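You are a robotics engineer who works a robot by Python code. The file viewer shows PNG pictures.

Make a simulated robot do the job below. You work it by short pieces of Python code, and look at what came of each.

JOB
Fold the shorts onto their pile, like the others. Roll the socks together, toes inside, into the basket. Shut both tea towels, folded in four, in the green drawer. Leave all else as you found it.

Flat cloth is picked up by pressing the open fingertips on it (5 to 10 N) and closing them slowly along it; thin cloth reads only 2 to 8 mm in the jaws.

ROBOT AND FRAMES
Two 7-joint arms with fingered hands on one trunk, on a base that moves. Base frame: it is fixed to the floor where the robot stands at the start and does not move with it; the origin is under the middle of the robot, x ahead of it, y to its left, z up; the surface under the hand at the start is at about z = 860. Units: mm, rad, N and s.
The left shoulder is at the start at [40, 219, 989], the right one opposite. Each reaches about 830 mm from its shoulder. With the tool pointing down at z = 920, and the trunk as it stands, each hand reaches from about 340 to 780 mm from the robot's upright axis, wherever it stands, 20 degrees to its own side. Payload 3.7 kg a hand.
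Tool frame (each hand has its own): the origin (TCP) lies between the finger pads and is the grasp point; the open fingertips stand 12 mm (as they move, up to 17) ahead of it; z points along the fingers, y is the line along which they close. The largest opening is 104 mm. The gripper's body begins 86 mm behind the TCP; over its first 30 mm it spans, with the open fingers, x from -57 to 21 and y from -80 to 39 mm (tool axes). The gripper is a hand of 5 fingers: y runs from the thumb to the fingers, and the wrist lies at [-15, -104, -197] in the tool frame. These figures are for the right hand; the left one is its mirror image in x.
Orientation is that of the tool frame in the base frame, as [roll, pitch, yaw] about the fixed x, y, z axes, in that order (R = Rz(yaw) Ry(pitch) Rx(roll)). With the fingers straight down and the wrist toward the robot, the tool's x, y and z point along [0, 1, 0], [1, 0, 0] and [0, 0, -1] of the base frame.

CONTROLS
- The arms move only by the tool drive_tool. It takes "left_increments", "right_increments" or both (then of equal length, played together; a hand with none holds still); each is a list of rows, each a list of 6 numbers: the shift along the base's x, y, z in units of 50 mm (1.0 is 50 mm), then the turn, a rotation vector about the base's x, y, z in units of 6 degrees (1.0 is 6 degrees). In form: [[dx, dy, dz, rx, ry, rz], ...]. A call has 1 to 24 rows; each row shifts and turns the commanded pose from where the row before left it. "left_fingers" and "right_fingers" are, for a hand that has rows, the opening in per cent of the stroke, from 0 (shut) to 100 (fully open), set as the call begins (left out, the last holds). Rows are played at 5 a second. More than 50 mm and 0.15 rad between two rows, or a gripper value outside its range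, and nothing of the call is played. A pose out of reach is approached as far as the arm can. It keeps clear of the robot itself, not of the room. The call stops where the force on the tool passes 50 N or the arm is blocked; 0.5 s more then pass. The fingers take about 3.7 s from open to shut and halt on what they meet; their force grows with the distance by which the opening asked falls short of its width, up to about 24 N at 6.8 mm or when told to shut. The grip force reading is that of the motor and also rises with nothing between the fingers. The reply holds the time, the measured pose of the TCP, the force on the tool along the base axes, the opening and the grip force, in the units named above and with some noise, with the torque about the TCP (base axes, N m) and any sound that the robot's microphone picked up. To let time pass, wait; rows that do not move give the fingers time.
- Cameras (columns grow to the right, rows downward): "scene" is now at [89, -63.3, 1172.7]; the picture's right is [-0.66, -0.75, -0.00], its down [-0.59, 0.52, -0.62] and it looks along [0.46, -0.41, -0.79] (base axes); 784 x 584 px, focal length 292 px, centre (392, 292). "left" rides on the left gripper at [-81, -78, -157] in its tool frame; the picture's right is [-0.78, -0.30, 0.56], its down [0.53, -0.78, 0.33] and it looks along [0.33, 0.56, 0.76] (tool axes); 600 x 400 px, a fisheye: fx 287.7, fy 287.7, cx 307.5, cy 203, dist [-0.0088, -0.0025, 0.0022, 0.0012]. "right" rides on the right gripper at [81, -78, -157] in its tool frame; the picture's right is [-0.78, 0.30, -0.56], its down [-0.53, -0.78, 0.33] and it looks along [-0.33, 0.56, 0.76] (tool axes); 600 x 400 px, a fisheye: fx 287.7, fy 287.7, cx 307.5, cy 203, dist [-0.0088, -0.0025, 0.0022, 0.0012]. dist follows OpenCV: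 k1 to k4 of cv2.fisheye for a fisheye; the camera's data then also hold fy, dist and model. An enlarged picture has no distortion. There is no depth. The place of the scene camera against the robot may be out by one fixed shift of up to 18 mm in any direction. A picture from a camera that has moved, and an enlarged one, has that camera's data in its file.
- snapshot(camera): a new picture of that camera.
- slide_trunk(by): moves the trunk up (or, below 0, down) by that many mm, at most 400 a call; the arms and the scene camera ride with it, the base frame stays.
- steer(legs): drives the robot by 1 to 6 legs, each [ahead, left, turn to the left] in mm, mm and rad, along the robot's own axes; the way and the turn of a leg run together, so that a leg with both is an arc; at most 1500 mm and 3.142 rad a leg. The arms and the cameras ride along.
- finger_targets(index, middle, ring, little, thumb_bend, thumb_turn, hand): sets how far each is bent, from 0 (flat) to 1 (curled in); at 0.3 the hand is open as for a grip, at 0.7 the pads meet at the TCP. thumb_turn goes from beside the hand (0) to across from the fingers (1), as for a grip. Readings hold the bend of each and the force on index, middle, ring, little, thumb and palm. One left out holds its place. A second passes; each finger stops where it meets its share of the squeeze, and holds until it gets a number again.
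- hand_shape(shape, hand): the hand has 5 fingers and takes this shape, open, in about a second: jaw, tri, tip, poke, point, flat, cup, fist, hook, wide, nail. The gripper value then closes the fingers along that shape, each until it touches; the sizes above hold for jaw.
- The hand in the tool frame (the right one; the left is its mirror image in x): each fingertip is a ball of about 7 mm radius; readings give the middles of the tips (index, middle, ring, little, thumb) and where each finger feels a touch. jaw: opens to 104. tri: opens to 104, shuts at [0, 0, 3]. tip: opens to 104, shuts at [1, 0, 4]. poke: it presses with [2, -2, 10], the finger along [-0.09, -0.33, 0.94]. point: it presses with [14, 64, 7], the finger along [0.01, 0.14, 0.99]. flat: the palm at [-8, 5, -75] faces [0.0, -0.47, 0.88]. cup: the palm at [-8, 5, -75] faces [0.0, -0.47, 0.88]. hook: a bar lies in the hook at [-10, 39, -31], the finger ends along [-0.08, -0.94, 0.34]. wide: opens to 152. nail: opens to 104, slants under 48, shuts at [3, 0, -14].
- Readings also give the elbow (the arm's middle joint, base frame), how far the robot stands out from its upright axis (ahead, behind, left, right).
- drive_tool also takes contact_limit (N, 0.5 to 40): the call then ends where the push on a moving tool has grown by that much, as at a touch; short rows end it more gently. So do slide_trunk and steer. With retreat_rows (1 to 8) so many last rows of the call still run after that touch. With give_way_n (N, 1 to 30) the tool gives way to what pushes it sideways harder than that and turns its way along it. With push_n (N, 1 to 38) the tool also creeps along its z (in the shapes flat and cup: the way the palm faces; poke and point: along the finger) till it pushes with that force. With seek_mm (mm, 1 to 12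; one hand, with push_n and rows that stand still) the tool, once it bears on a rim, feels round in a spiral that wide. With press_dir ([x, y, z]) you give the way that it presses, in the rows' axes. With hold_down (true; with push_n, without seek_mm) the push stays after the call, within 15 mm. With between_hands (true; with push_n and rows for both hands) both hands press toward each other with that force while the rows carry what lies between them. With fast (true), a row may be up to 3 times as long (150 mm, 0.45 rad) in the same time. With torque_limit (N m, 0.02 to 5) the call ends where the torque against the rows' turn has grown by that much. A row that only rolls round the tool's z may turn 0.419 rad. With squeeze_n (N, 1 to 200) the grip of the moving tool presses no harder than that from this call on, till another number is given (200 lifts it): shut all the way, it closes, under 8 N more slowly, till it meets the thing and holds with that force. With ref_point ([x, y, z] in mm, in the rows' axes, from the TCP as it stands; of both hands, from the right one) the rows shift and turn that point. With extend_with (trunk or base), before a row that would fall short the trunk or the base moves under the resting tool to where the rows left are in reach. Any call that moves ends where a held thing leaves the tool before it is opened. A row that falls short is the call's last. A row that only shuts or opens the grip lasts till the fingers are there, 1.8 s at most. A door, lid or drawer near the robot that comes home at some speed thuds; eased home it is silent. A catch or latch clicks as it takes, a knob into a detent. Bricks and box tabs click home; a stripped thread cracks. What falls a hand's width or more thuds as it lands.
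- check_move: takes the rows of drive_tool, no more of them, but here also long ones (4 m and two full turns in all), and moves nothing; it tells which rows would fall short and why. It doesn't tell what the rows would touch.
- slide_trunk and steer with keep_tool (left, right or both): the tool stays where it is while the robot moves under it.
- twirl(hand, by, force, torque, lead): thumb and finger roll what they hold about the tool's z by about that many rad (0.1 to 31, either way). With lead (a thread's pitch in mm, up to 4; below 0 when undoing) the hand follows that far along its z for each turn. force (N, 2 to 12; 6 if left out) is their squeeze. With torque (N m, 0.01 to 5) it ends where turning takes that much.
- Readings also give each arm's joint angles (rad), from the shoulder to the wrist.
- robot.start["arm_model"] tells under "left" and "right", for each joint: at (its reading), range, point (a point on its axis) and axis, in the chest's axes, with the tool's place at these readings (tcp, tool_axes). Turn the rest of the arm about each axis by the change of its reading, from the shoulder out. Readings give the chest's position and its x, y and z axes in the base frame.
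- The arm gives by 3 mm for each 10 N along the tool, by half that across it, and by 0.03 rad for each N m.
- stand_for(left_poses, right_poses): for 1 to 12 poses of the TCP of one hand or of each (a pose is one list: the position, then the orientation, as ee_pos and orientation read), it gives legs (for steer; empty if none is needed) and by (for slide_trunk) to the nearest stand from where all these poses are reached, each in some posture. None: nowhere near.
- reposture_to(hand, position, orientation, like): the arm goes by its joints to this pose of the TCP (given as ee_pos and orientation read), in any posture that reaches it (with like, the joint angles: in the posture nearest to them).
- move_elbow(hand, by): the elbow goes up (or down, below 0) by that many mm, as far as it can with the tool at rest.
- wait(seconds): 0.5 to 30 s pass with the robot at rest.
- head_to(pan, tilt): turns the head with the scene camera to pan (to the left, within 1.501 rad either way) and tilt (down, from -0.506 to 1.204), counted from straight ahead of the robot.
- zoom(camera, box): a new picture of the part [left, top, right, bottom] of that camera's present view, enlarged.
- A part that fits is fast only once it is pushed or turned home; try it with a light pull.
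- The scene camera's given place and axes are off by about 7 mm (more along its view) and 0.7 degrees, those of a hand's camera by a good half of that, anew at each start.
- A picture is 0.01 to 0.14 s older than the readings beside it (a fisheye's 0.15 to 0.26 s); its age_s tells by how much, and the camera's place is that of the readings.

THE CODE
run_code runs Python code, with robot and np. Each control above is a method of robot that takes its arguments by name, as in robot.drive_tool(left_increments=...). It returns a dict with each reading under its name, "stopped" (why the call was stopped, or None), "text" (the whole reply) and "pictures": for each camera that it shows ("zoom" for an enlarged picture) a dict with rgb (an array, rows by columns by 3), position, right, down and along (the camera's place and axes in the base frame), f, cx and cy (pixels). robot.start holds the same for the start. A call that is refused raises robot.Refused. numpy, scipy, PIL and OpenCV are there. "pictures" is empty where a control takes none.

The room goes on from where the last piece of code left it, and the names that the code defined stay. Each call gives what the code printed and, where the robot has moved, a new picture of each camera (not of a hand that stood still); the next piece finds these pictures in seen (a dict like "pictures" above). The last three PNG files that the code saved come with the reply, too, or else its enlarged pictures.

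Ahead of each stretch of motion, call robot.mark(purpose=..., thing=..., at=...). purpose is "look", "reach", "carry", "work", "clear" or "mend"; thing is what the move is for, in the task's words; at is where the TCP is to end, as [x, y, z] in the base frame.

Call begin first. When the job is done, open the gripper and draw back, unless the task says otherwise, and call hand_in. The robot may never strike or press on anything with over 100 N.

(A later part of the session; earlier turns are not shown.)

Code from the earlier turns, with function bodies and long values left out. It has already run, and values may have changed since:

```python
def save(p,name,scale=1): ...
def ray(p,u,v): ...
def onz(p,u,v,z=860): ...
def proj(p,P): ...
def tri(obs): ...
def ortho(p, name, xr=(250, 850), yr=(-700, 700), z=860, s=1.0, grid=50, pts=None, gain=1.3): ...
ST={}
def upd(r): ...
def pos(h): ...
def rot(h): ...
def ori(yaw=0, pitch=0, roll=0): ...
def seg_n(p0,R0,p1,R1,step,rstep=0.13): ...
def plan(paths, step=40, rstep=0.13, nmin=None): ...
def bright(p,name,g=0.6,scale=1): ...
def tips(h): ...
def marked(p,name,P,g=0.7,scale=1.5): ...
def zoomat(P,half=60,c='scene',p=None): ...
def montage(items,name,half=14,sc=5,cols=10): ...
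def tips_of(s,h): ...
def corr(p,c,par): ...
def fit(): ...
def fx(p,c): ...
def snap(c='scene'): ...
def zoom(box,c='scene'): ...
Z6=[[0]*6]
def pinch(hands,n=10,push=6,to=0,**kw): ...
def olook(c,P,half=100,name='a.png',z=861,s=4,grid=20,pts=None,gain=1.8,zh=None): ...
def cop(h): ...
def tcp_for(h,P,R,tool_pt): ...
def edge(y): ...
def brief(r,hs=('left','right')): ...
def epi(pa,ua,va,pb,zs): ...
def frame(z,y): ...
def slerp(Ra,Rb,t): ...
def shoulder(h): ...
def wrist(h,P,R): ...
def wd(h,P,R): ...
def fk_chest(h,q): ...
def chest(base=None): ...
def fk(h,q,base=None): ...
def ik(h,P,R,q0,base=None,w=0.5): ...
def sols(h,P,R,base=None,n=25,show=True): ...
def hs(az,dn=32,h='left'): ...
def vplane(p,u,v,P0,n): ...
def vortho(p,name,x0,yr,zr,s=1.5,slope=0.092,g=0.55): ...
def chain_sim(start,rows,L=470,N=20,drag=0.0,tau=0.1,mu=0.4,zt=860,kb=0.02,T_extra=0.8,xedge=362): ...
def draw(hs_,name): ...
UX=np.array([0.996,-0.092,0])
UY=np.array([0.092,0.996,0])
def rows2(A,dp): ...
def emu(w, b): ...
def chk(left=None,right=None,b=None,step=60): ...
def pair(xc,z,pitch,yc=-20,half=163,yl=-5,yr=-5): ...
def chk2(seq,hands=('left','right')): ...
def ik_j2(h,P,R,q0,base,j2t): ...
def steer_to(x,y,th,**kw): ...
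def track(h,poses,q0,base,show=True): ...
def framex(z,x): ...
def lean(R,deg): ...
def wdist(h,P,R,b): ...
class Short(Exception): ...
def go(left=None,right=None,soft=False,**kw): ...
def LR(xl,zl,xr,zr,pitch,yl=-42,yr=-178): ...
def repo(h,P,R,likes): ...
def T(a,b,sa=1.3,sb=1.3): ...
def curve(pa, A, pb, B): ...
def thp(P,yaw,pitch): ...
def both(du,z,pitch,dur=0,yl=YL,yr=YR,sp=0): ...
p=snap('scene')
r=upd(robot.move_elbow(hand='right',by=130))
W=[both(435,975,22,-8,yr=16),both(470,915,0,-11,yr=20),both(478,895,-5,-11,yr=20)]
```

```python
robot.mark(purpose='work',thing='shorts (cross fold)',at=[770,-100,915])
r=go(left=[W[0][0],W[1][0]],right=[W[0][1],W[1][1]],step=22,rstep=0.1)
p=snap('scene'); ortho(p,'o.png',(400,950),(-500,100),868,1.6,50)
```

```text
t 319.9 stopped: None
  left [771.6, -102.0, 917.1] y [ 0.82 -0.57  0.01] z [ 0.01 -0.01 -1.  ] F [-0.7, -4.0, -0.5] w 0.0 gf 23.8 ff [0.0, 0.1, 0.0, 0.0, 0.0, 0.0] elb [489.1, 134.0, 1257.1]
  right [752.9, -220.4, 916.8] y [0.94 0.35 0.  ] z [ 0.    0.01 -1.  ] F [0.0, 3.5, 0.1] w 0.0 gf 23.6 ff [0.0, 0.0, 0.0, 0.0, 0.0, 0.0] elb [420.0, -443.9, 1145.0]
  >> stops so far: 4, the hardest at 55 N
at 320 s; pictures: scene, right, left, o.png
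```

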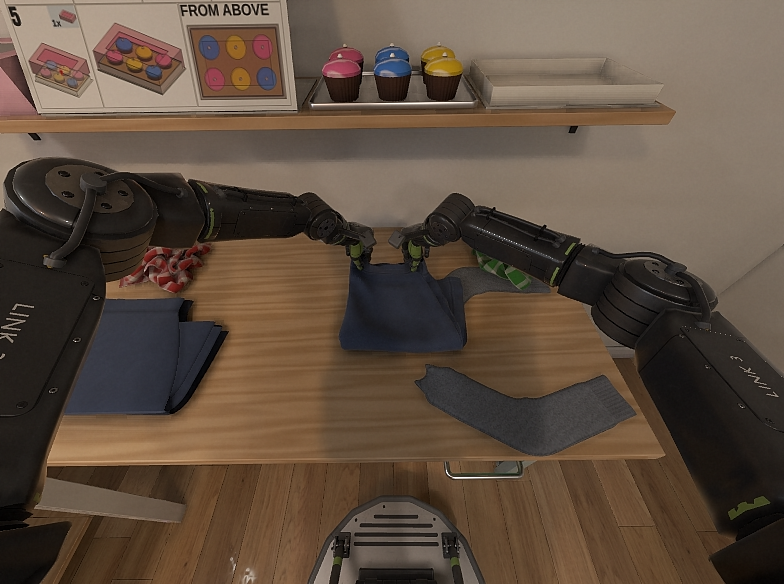

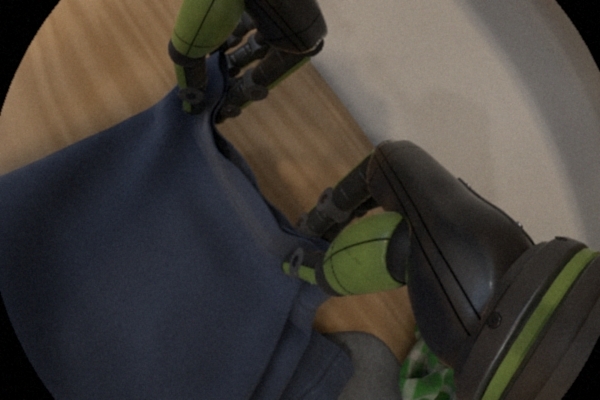

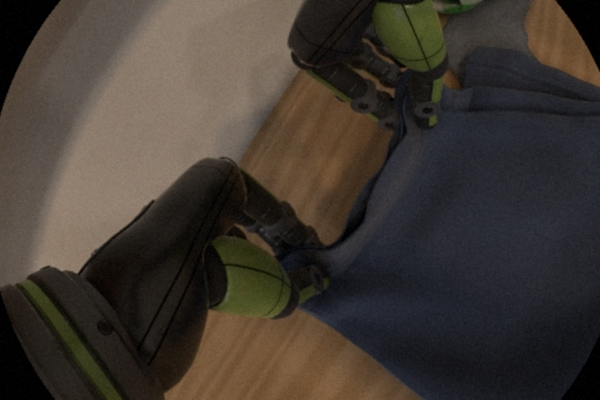

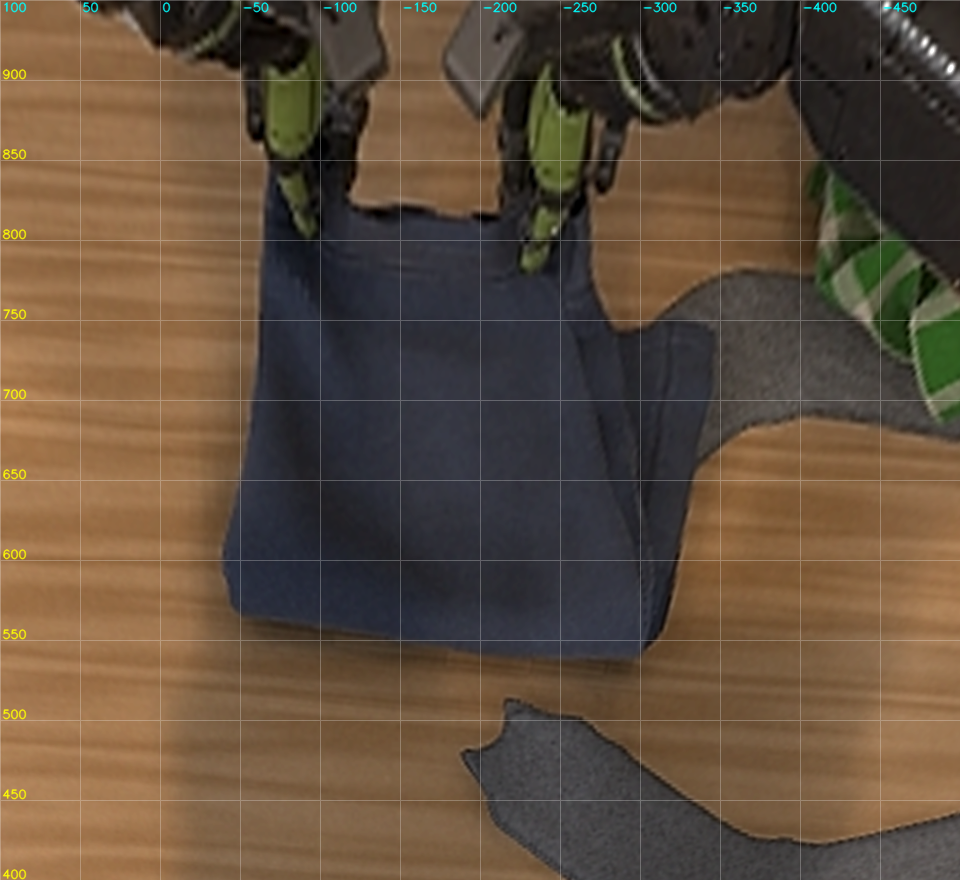

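```python
w=both(482,886,-4,-11,yr=20,sp=-3)
print(w[0][0],w[1][0],wd('left',*w[0]),wd('right',*w[1]))
r=go(left=[w[0]],right=[w[1]],step=12,rstep=0.1)
robot.mark(purpose='clear',thing='shorts',at=[830,-105,915])
r=go(left=[w[0]],right=[w[1]],nmin=5,lf=35,rf=35)
p=snap('scene'); ortho(p,'o.png',(400,950),(-500,100),868,1.6,50)
```

```text
[ 782.28683922 -101.813141    886.        ] [ 763.35332214 -220.20557969  886.        ] 569 569
t 321.2 stopped: None
  left [782.0, -102.4, 886.0] y [ 0.82 -0.57 -0.08] z [-0.06  0.04 -1.  ] F [0.3, -3.1, 1.5] w 0.0 gf 24.3 ff [0.1, 0.0, 0.0, 0.0, 0.0, 0.0] elb [492.9, 117.0, 1208.1]
  right [763.4, -220.2, 886.7] y [ 0.94  0.34 -0.07] z [-0.06 -0.03 -1.  ] F [1.0, 3.1, 1.9] w 0.0 gf 23.6 ff [0.0, 0.1, 0.0, 0.0, 0.1, 0.0] elb [428.1, -409.9, 1136.1]
  >> stops so far: 4, the hardest at 55 N
t 323.1 stopped: None
  left [779.2, -100.2, 883.9] y [ 0.81 -0.57 -0.07] z [-0.06  0.05 -1.  ] F [0.3, -0.3, -0.3] w 38.3 gf 0.1 ff [0.0, 0.0, 0.1, 0.1, 0.0, 0.0] elb [492.3, 124.0, 1205.0]
  right [761.6, -221.3, 883.7] y [ 0.94  0.34 -0.07] z [-0.07 -0.03 -1.  ] F [-0.1, -0.1, 0.1] w 37.2 gf 0.1 ff [0.0, 0.0, 0.0, 0.1, 0.1, 0.0] elb [426.9, -412.0, 1134.9]
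  >> stops so far: 4, the hardest at 55 N
at 323 s; pictures: scene, right, left, o.png
```

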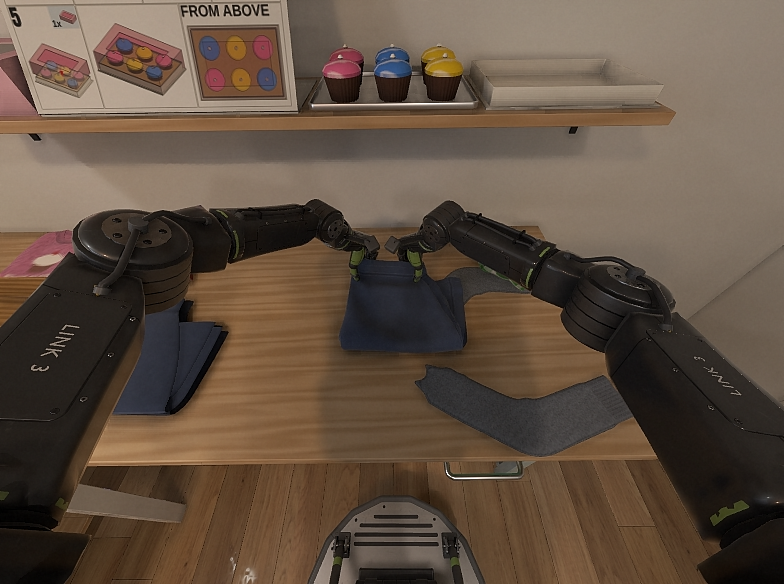

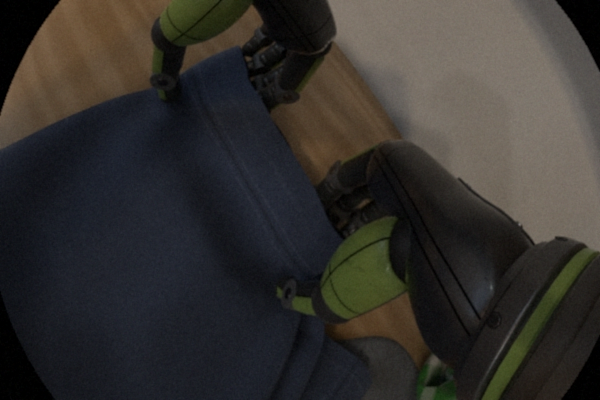

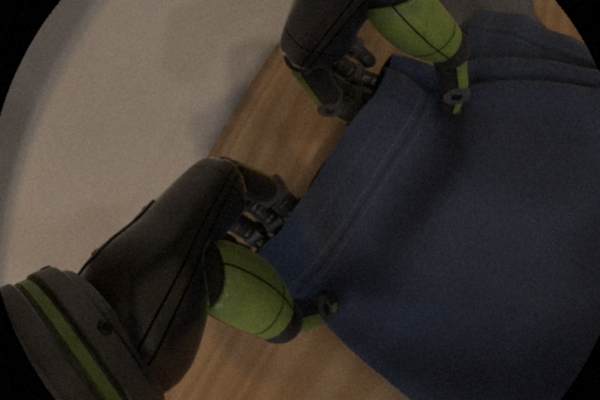

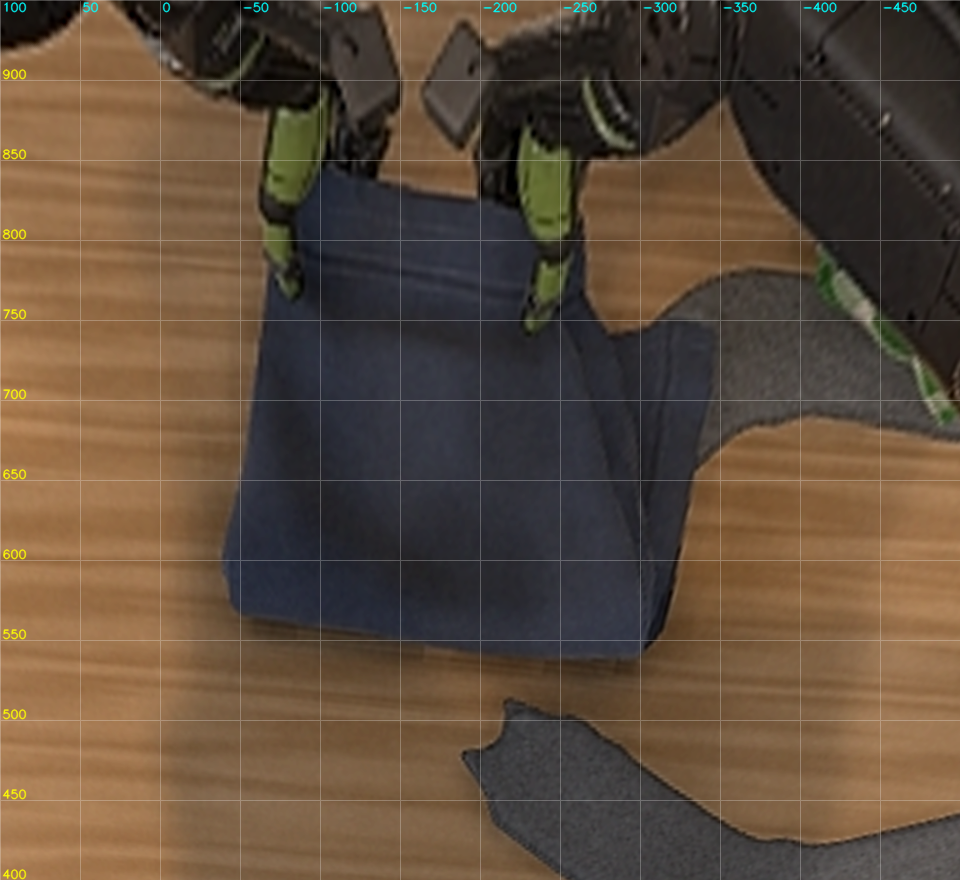

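```python
w1=both(525,892,9,-11,yr=20,sp=2); w2=both(535,925,14,-11,yr=18,sp=8)
w3=((np.array([700,-85,985.]),ori(-25,20)),(np.array([680,-250,985.]),ori(10,20)))
w4=((np.array([585,-70,965.]),ori(-12,25)),(np.array([565,-270,965.]),ori(0,25)))
for w in (w1,w2,w3,w4): print(wd('left',*w[0]),wd('right',*w[1]))
r=go(left=[w1[0],w2[0]],right=[w1[1],w2[1]],step=18,lf=50,rf=50)
robot.mark(purpose='reach',thing='shorts (cross fold)',at=[585,-70,965])
r=go(left=[w3[0],w4[0]],right=[w3[1],w4[1]],step=40,lf=70,rf=70)
p=snap('scene'); ortho(p,'o.png',(400,950),(-500,100),868,1.6,50)
```

```text
576 573
567 561
399 397
288 285
t 324.9 stopped: None
  left [836.5, -106.8, 924.8] y [ 0.8  -0.55  0.24] z [ 0.19 -0.14 -0.97] F [0.3, -0.2, 0.0] w 51.0 gf 0.1 ff [0.0, 0.0, 0.1, 0.0, 0.1, 0.0] elb [489.1, 143.1, 1197.0]
  right [815.9, -237.4, 925.9] y [0.92 0.3  0.24] z [ 0.23  0.08 -0.97] F [-0.2, 0.0, 0.1] w 50.4 gf 0.0 ff [0.0, 0.0, 0.0, 0.0, 0.1, 0.0] elb [419.1, -438.0, 1134.9]
  >> stops so far: 4, the hardest at 55 N
t 327.7 stopped: None
  left [583.9, -70.5, 965.5] y [ 0.88 -0.19  0.43] z [ 0.42 -0.09 -0.9 ] F [0.5, -0.6, 0.3] w 70.4 gf 0.0 ff [0.1, 0.0, 0.0, 0.1, 0.0, 0.0] elb [440.2, 265.9, 1164.1]
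  right [564.1, -269.1, 964.0] y [0.9  0.   0.43] z [ 0.43 -0.   -0.9 ] F [-0.2, -0.5, 0.1] w 73.0 gf 0.1 ff [0.0, 0.0, 0.0, 0.0, 0.1, 0.0] elb [307.0, -566.9, 1090.0]
  >> stops so far: 4, the hardest at 55 N
at 328 s; pictures: scene, right, left, o.png
```

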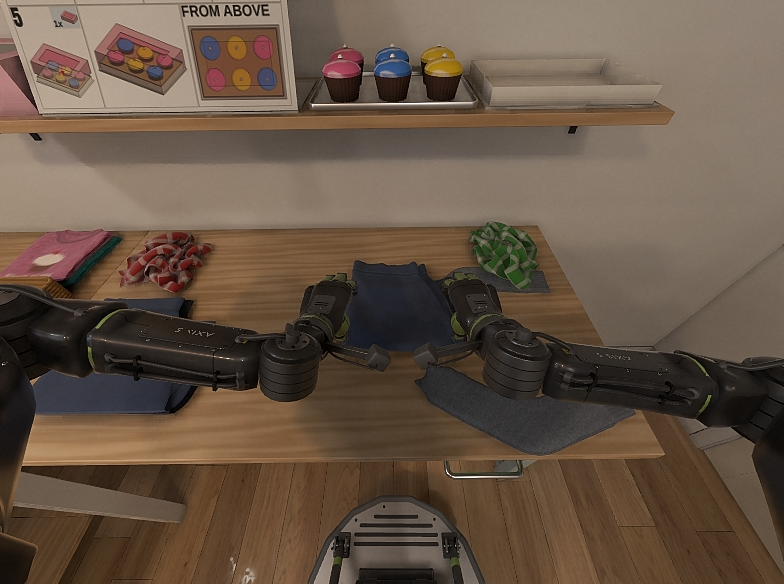

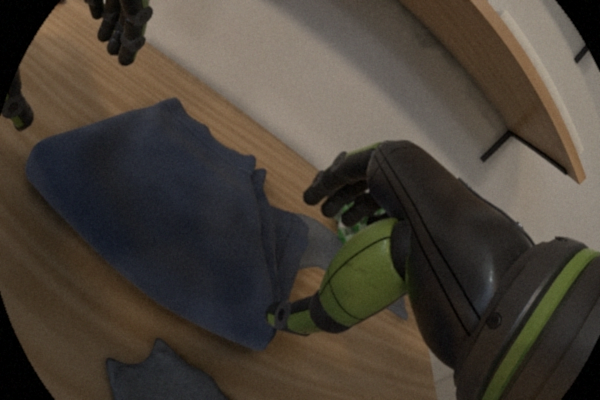

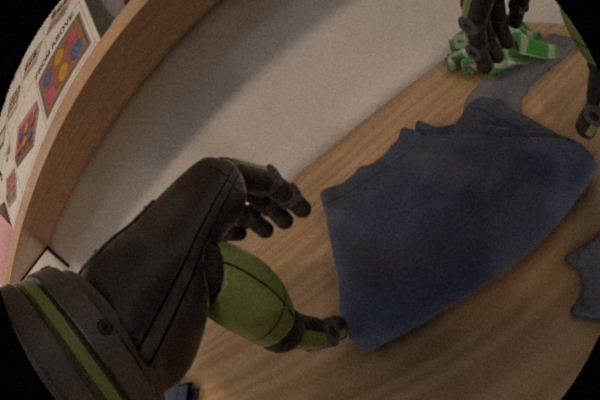

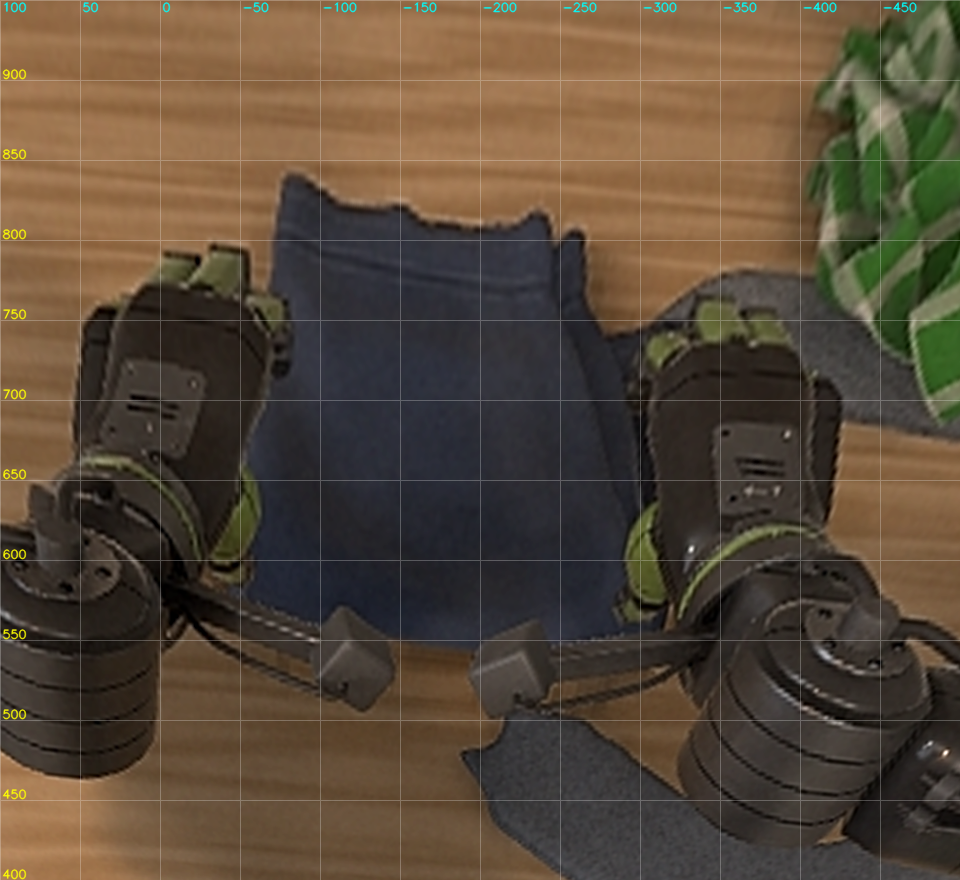

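```python
pL=zoomat([560,-280,870],70,'left'); bright(pL,'a.png',1.8,1.0)
pR=zoomat([580,-60,870],70,'right'); bright(pR,'b.png',1.8,1.0)
```

```text
at 328 s; pictures: a.png, b.png
```

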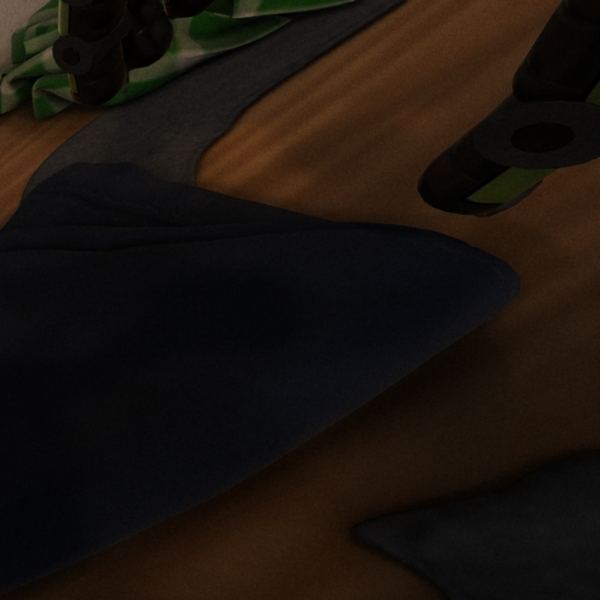

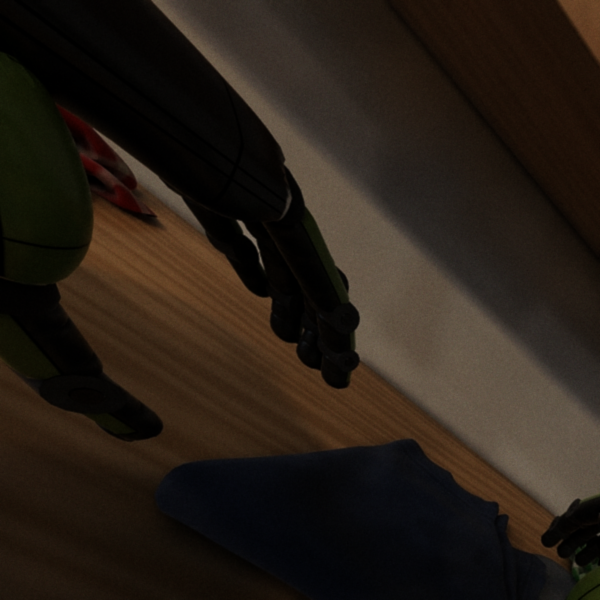

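```python
a=snap('left'); b=snap('right'); s=snap('scene')
print(a['position'],b['position'],s['position'])
ortho(a,'a.png',(450,700),(-380,20),872,2.4,20,gain=2.0)
ortho(b,'b.png',(450,700),(-380,20),872,2.4,20,gain=2.0)
bright(pL,'c.png',0.5,1.3)
```

```text
[ 438.42383447 -123.65941601 1074.12434993] [ 429.33928598 -191.10496587 1069.50380403] [ 239.3664735  -125.80490128 1414.60318981]
at 328 s; pictures: a.png, b.png, c.png
```

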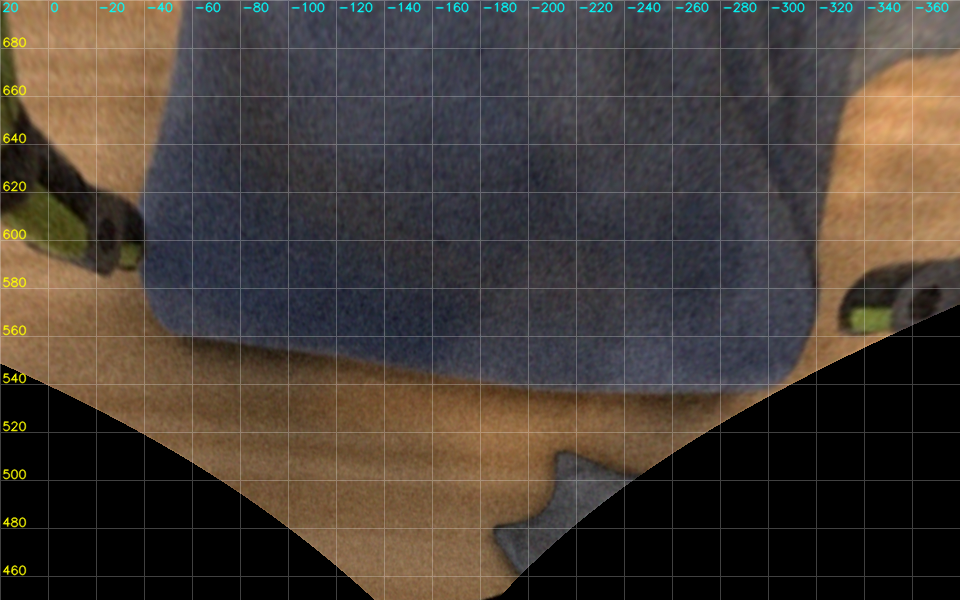

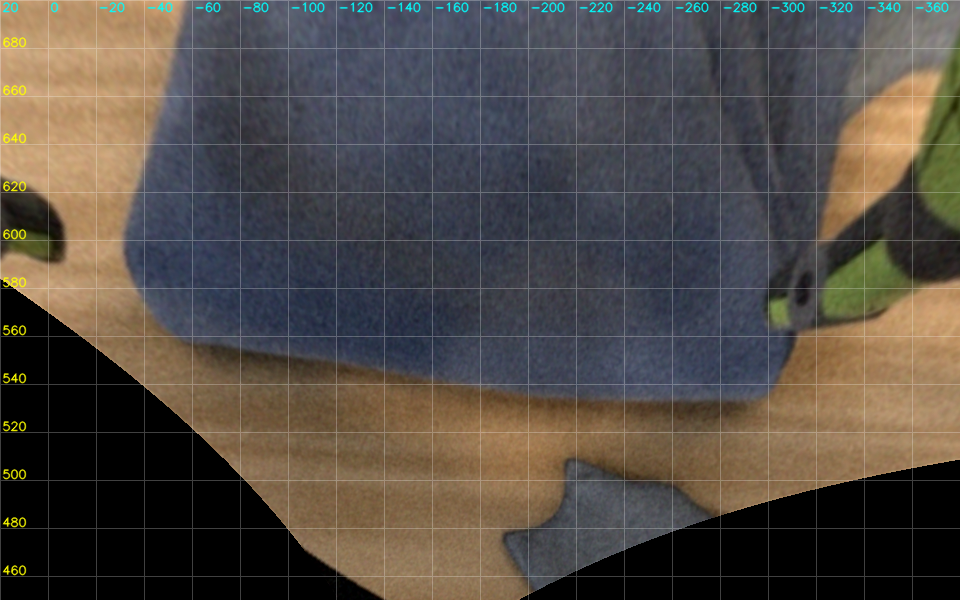

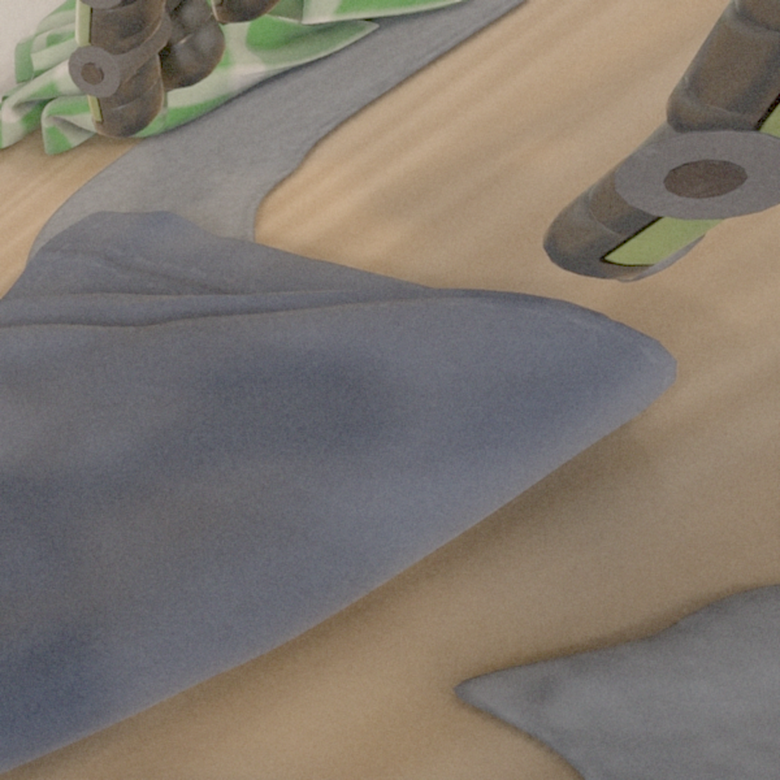

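```python
RL=ori(-13,9); RR=ori(1,9)
PL=np.array([556+19,-80,880.]); PR=np.array([535+19,-272,880.])
print(wd('left',PL,RL),wd('right',PR,RR))
robot.mark(purpose='reach',thing='shorts (cross fold)',at=PL.round().tolist())
r=go(left=[(PL+[-2,0,30],RL),(PL,RL)],right=[(PR+[-2,0,30],RR),(PR,RR)],step=14,lf=52,rf=52)
print(tips('left').round(),tips('right').round())
a=zoomat(PL,80,'left'); bright(a,'a.png',0.55,1.0); b=zoomat(PR,80,'right'); bright(b,'b.png',0.55,1.0)
```

```text
342 333
t 330.6 stopped: None
  left [575.9, -80.2, 880.0] y [ 0.96 -0.22  0.15] z [ 0.15 -0.04 -0.99] F [0.3, -0.5, 0.6] w 53.2 gf 0.1 ff [0.0, 0.0, 0.0, 0.1, 0.1, 0.1] elb [446.8, 246.0, 1145.0]
  right [555.3, -272.7, 880.8] y [0.99 0.02 0.15] z [ 0.15  0.   -0.99] F [-0.5, 0.0, 0.7] w 53.9 gf 0.0 ff [0.1, 0.0, 0.0, 0.0, 0.0, 0.1] elb [307.9, -559.9, 1079.0]
  >> stops so far: 4, the hardest at 55 N
[[607. -94. 881.]
 [612. -76. 882.]
 [616. -61. 885.]
 [619. -47. 898.]
 [542. -73. 872.]] [[ 590. -266.  882.]
 [ 590. -283.  882.]
 [ 590. -300.  886.]
 [ 590. -314.  898.]
 [ 522. -273.  873.]]
at 331 s; pictures: scene, right, left, a.png, b.png
```

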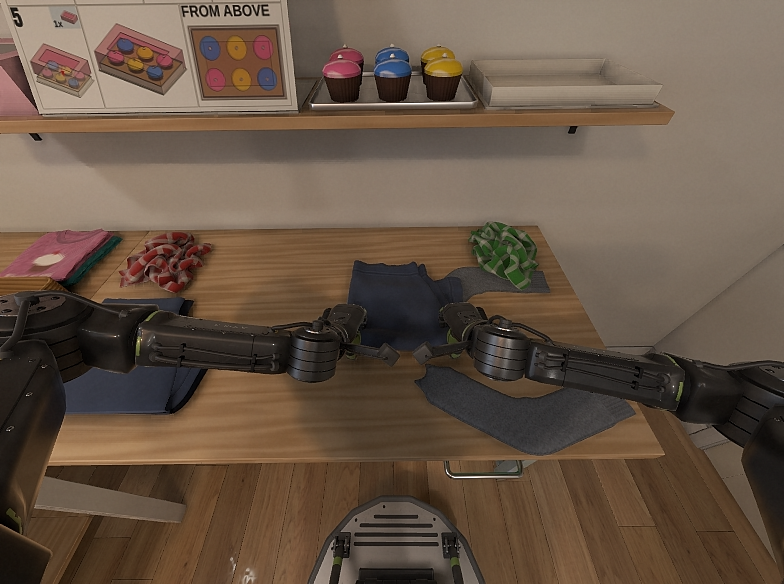

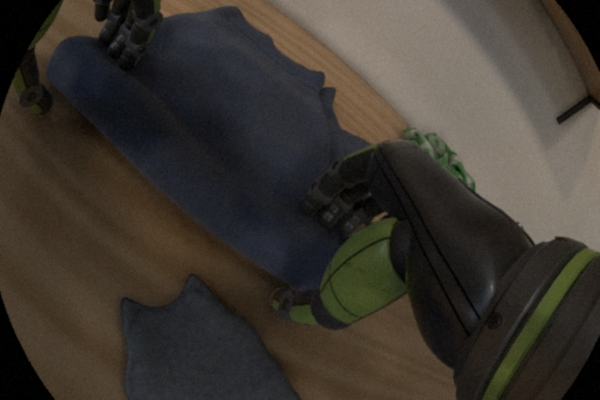

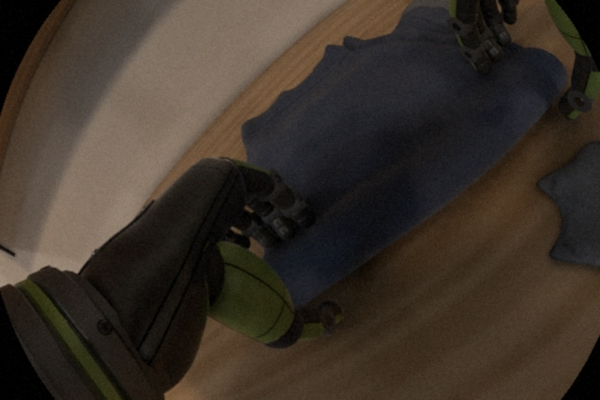

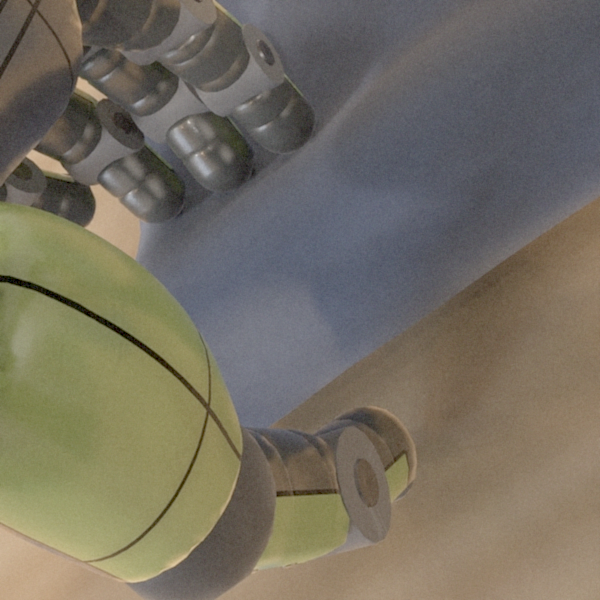

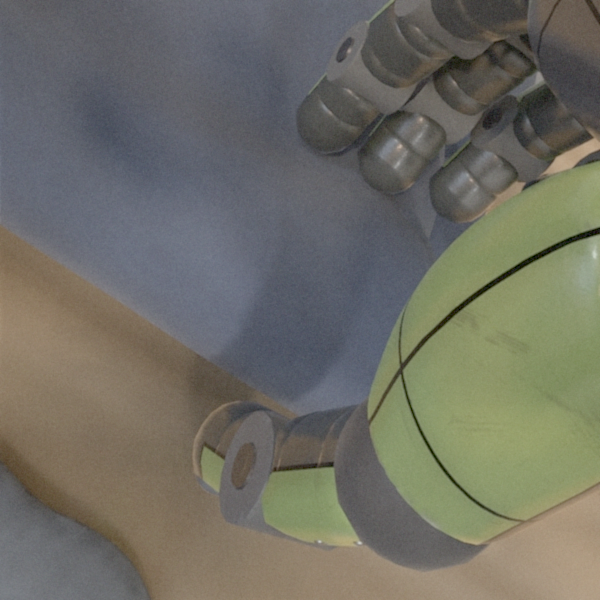

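```python
robot.mark(purpose='work',thing='shorts (pinch the cross fold)',at=[575,-80,872])
r=upd(robot.drive_tool(left_increments=[[0,0,-0.07,0,0,0]]*2+Z6*2,right_increments=[[0,0,-0.08,0,0,0]]*2+Z6*2,push_n=4)); brief(r)
r=pinch(['left','right'],n=12,push=4)
print(ST['left_fingertips'],ST['right_fingertips'])
a=zoomat(pos('left'),80,'left'); bright(a,'a.png',0.55,1.0); b=zoomat(pos('right'),80,'right'); bright(b,'b.png',0.55,1.0)
```

```text
t 331.9 stopped: None
  left [576.6, -80.1, 875.5] y [ 0.96 -0.22  0.15] z [ 0.15 -0.04 -0.99] F [0.1, -0.3, 6.8] w 54.1 gf 0.2 ff [0.0, 0.0, 0.0, 0.1, 5.6, 0.0] elb [446.0, 245.9, 1141.0]
  right [555.0, -272.9, 875.1] y [0.99 0.02 0.15] z [ 0.15  0.   -0.99] F [-0.8, 0.0, 4.9] w 53.9 gf 0.0 ff [0.1, 0.1, 0.0, 0.1, 3.9, 0.0] elb [305.9, -559.9, 1076.0]
  >> left_mean force: [-0.05, -0.01, 7.37]
  >> left_touch: [-, -, -, -, [-4.6, -37.6, 11.9]]
  >> right_mean force: [-0.9, -0.14, 6.95]
  >> right_touch: [-, -, -, -, [2.9, -39.5, 11.6]]
  >> stops so far: 4, the hardest at 55 N
t 336.6 stopped: None
  left [577.2, -79.4, 878.0] y [ 0.96 -0.22  0.16] z [ 0.16 -0.04 -0.99] F [1.6, 0.3, 4.3] w 5.5 gf 24.2 ff [0.0, 0.1, 0.1, 0.0, 0.0, 0.0] elb [445.9, 247.0, 1142.0]
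  right [554.9, -272.9, 878.3] y [0.99 0.02 0.16] z [ 0.16  0.   -0.99] F [0.2, 0.1, 4.6] w 0.0 gf 24.3 ff [0.0, 0.1, 0.0, 0.1, 0.0, 0.0] elb [306.0, -559.9, 1077.1]
  >> left_mean force: [1.5, 0.03, 5.03]
  >> right_mean force: [0.26, 0.28, 5.01]
  >> stops so far: 4, the hardest at 55 N
[[-8.3, 12.0, 3.8], [10.6, 11.1, 4.3], [28.0, 5.9, 0.2], [42.5, 7.0, -11.5], [-2.6, -7.4, 1.7]] [[6.8, 7.6, 5.2], [-10.6, 7.6, 5.0], [-27.8, 1.8, 0.9], [-41.7, 1.5, -11.9], [2.1, -11.3, 2.8]]
at 337 s; pictures: scene, right, left, a.png, b.png
```

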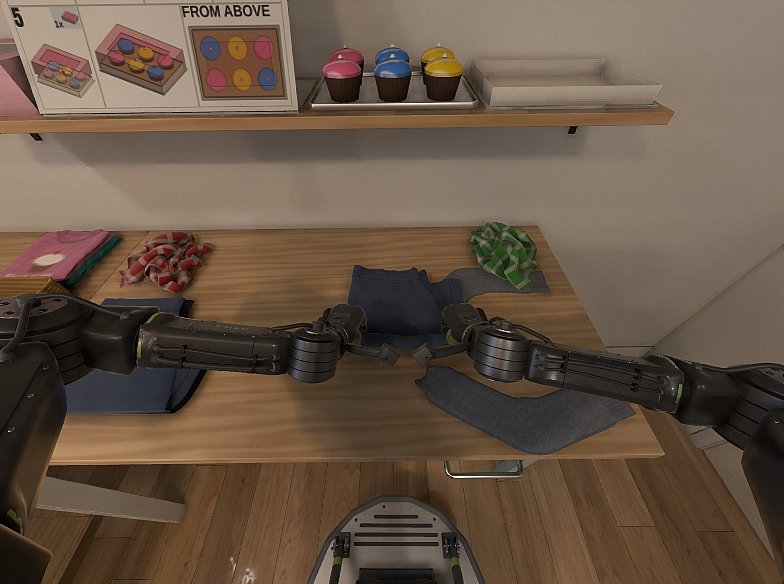

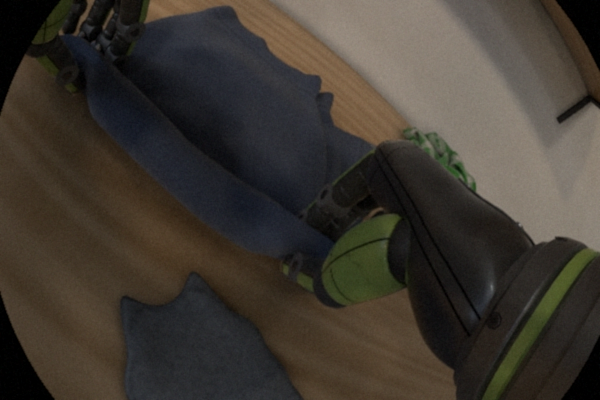

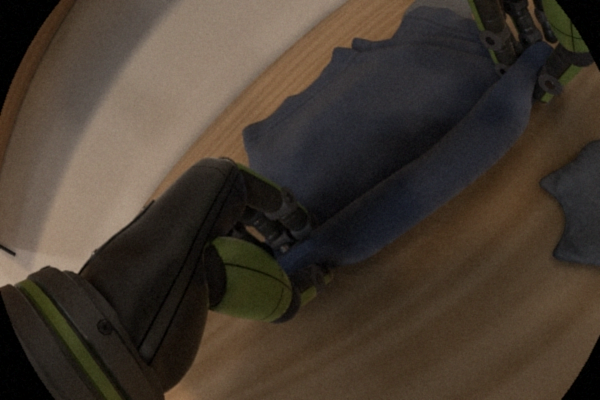

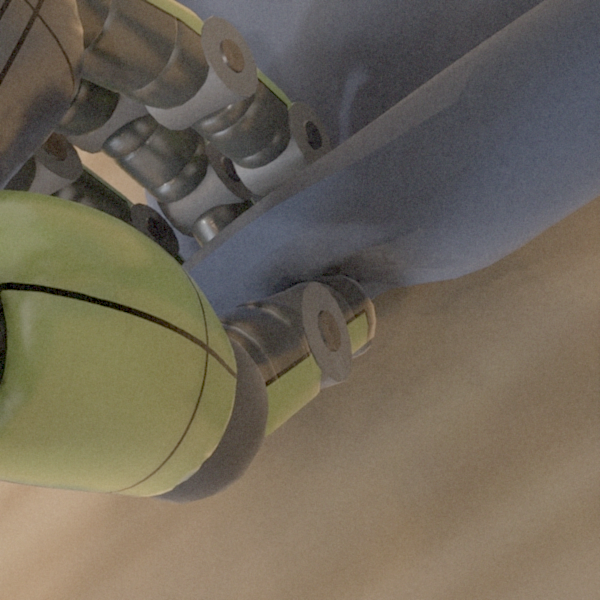

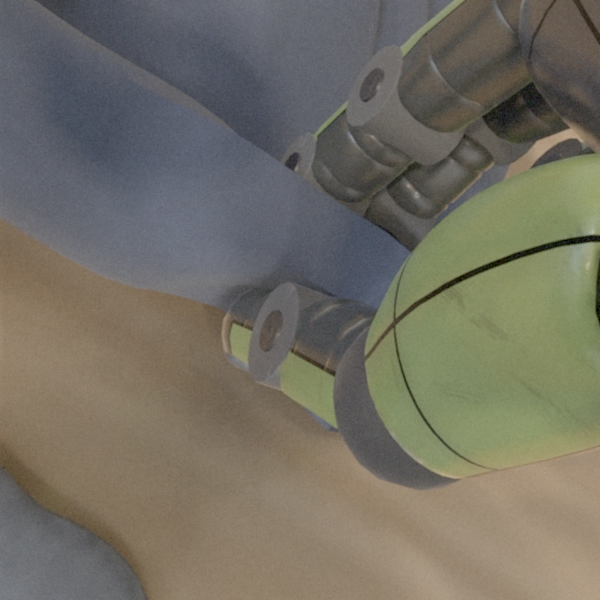

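```python
GL=pos('left').copy(); GR=pos('right').copy()
def fb(du,z,pitch,dv=0,yl=-13,yr=1):
    d=UX*du+UY*dv
    return (np.r_[(GL+d)[:2],z],ori(yl,pitch)),(np.r_[(GR+d)[:2],z],ori(yr,pitch))
print(UX,UY)
W=[fb(12,905,11),fb(50,950,16),fb(95,1005,22),fb(122,1060,28)]
for w in W: print(w[0][0].round(),wd('left',*w[0]),wd('right',*w[1]))
robot.mark(purpose='carry',thing='shorts',at=W[-1][0][0].round().tolist())
r=go(left=[w[0] for w in W],right=[w[1] for w in W],step=16)
```

```text
[ 0.996 -0.092  0.   ] [0.092 0.996 0.   ]
[589. -81. 905.] 340 330
[627. -84. 950.] 348 339
[ 672.  -88. 1005.] 365 356
[ 699.  -91. 1060.] 372 363
t 340.1 stopped: None
  left [698.0, -90.9, 1057.6] y [ 0.86 -0.2   0.46] z [ 0.45 -0.1  -0.89] F [0.7, -0.8, -1.1] w 3.7 gf 24.0 ff [0.0, 0.0, 0.0, 0.0, 0.0, 0.0] elb [454.8, 249.9, 1215.9]
  right [677.1, -284.2, 1058.7] y [0.89 0.02 0.46] z [ 0.46  0.   -0.89] F [-0.1, 0.4, -0.8] w 0.0 gf 24.0 ff [0.0, 0.0, 0.0, 0.0, 0.1, 0.0] elb [348.0, -553.9, 1139.0]
  >> stops so far: 4, the hardest at 55 N
at 340 s; pictures: scene, right, left
```

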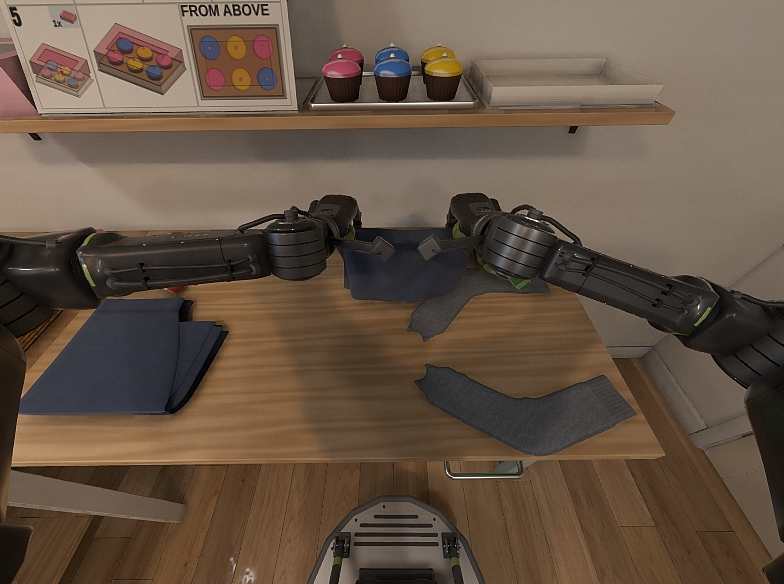

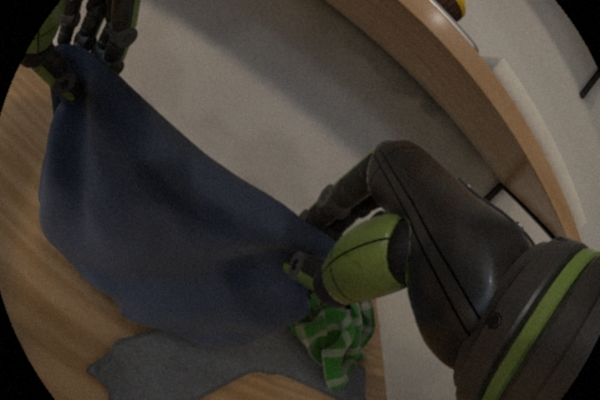

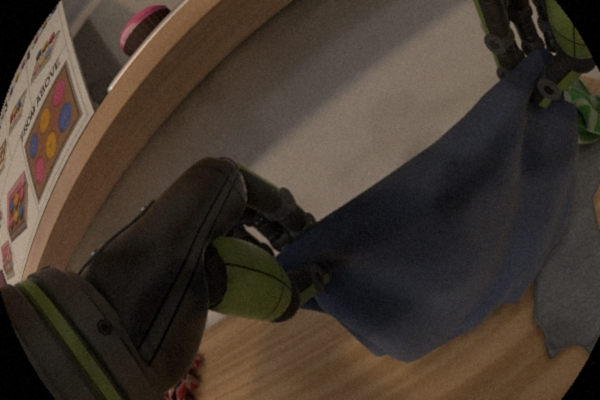

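```python
W=[fb(120,1110,31),fb(105,1152,32)]
r=go(left=[w[0] for w in W],right=[w[1] for w in W],step=16)
r=upd(robot.head_to(pan=0.85,tilt=0.95))
p=snap('scene'); bright(p,'a.png',0.8,1.6)
```

```text
t 343.6 stopped: None
  left [681.3, -88.8, 1152.0] y [ 0.83 -0.2   0.53] z [ 0.51 -0.12 -0.85] F [0.6, -0.9, -1.0] w 3.3 gf 24.1 ff [0.0, 0.0, 0.0, 0.0, 0.0, 0.0] elb [446.9, 260.1, 1258.1]
  right [658.4, -282.4, 1151.5] y [0.85 0.01 0.53] z [ 0.53  0.01 -0.85] F [0.0, 0.4, -1.1] w 0.0 gf 23.7 ff [0.0, 0.0, 0.2, 0.0, 0.1, 0.0] elb [354.2, -559.1, 1177.1]
  >> stops so far: 4, the hardest at 55 N
at 345 s; pictures: scene, right, left, a.png
```

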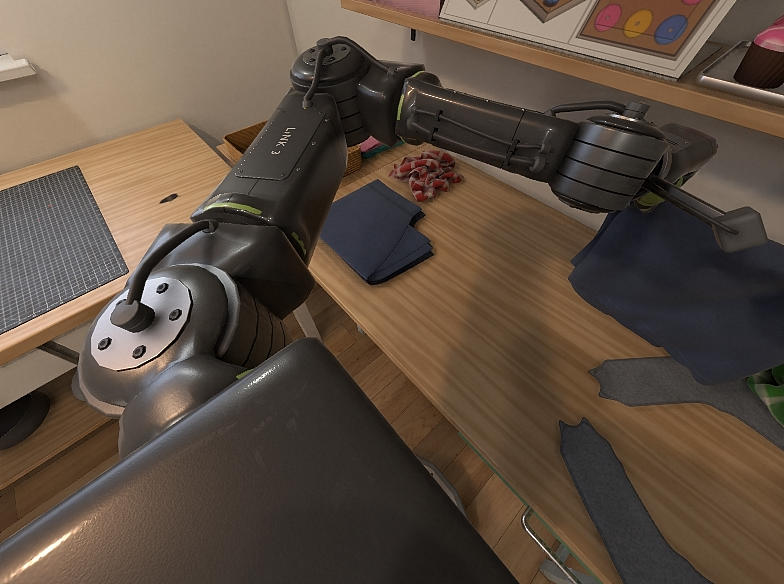

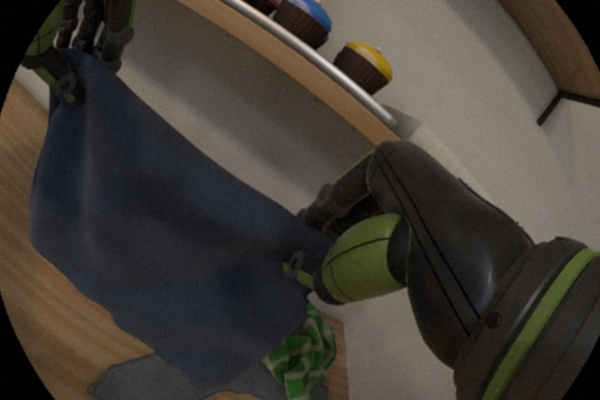

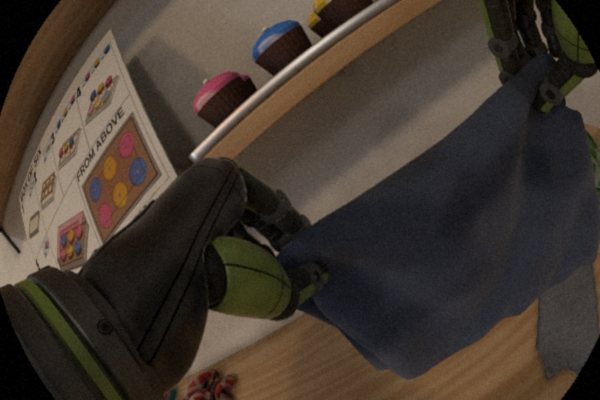

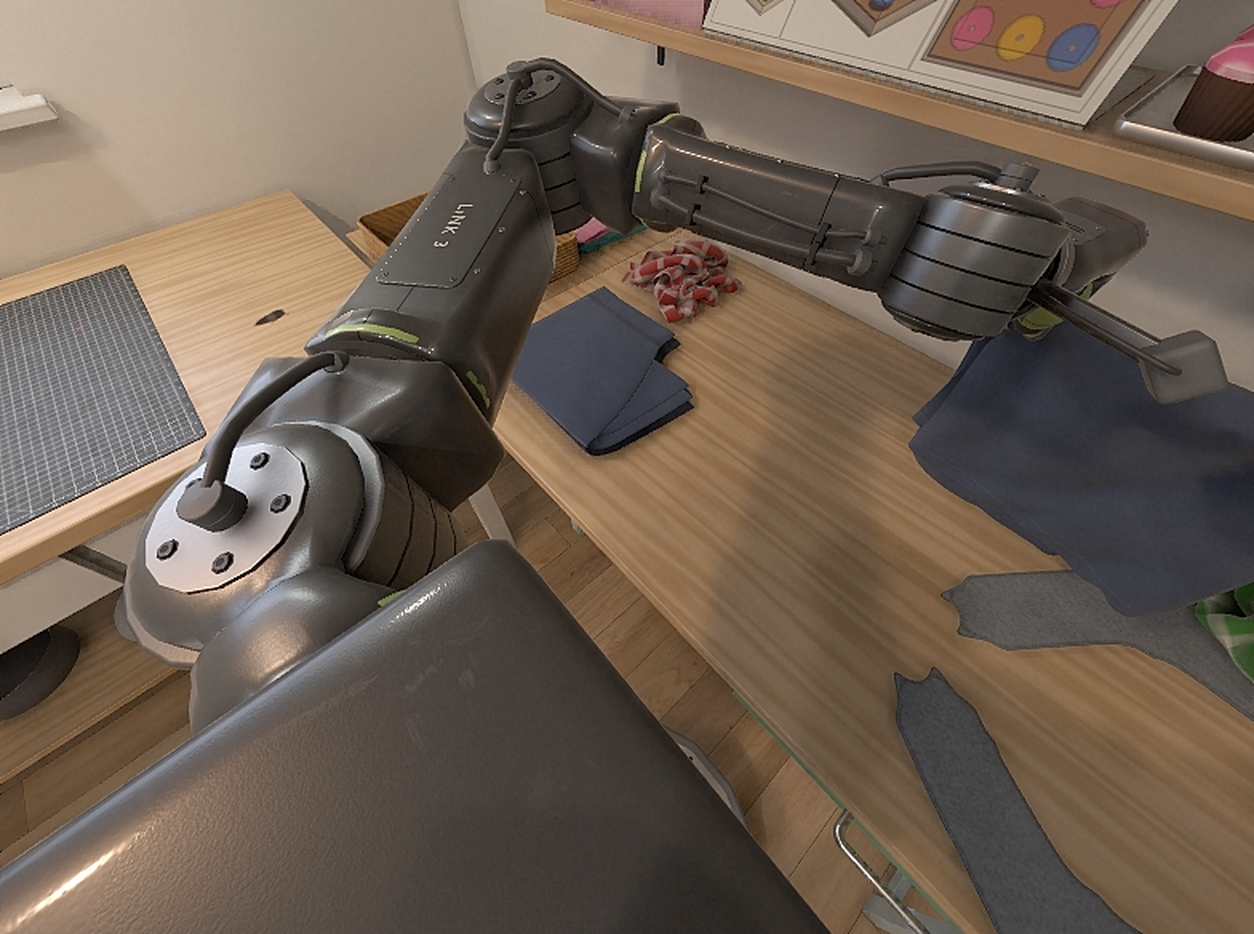

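```python
for z in (760,858,900):
    print(z,[onz(p,u/1.6,v/1.6,z).round() for u,v in [(0,560),(185,470),(290,192),(365,267)]])
z1=zoomat([620,390,870],75,'scene',p)
ortho([p,z1],'o.png',(400,900),(150,650),876,1.9,50,gain=1.3)
```

```text
760 [array([-224.,  845.,  760.]), array([ 27., 816., 760.]), array([ 603., 1680.,  760.]), array([ 550., 1148.,  760.])]
858 [array([-158.,  708.,  858.]), array([ 54., 683., 858.]), array([ 543., 1416.,  858.]), array([498., 965., 858.])]
900 [array([-130.,  649.,  900.]), array([ 66., 626., 900.]), array([ 518., 1303.,  900.]), array([476., 887., 900.])]
at 345 s; pictures: o.png
```

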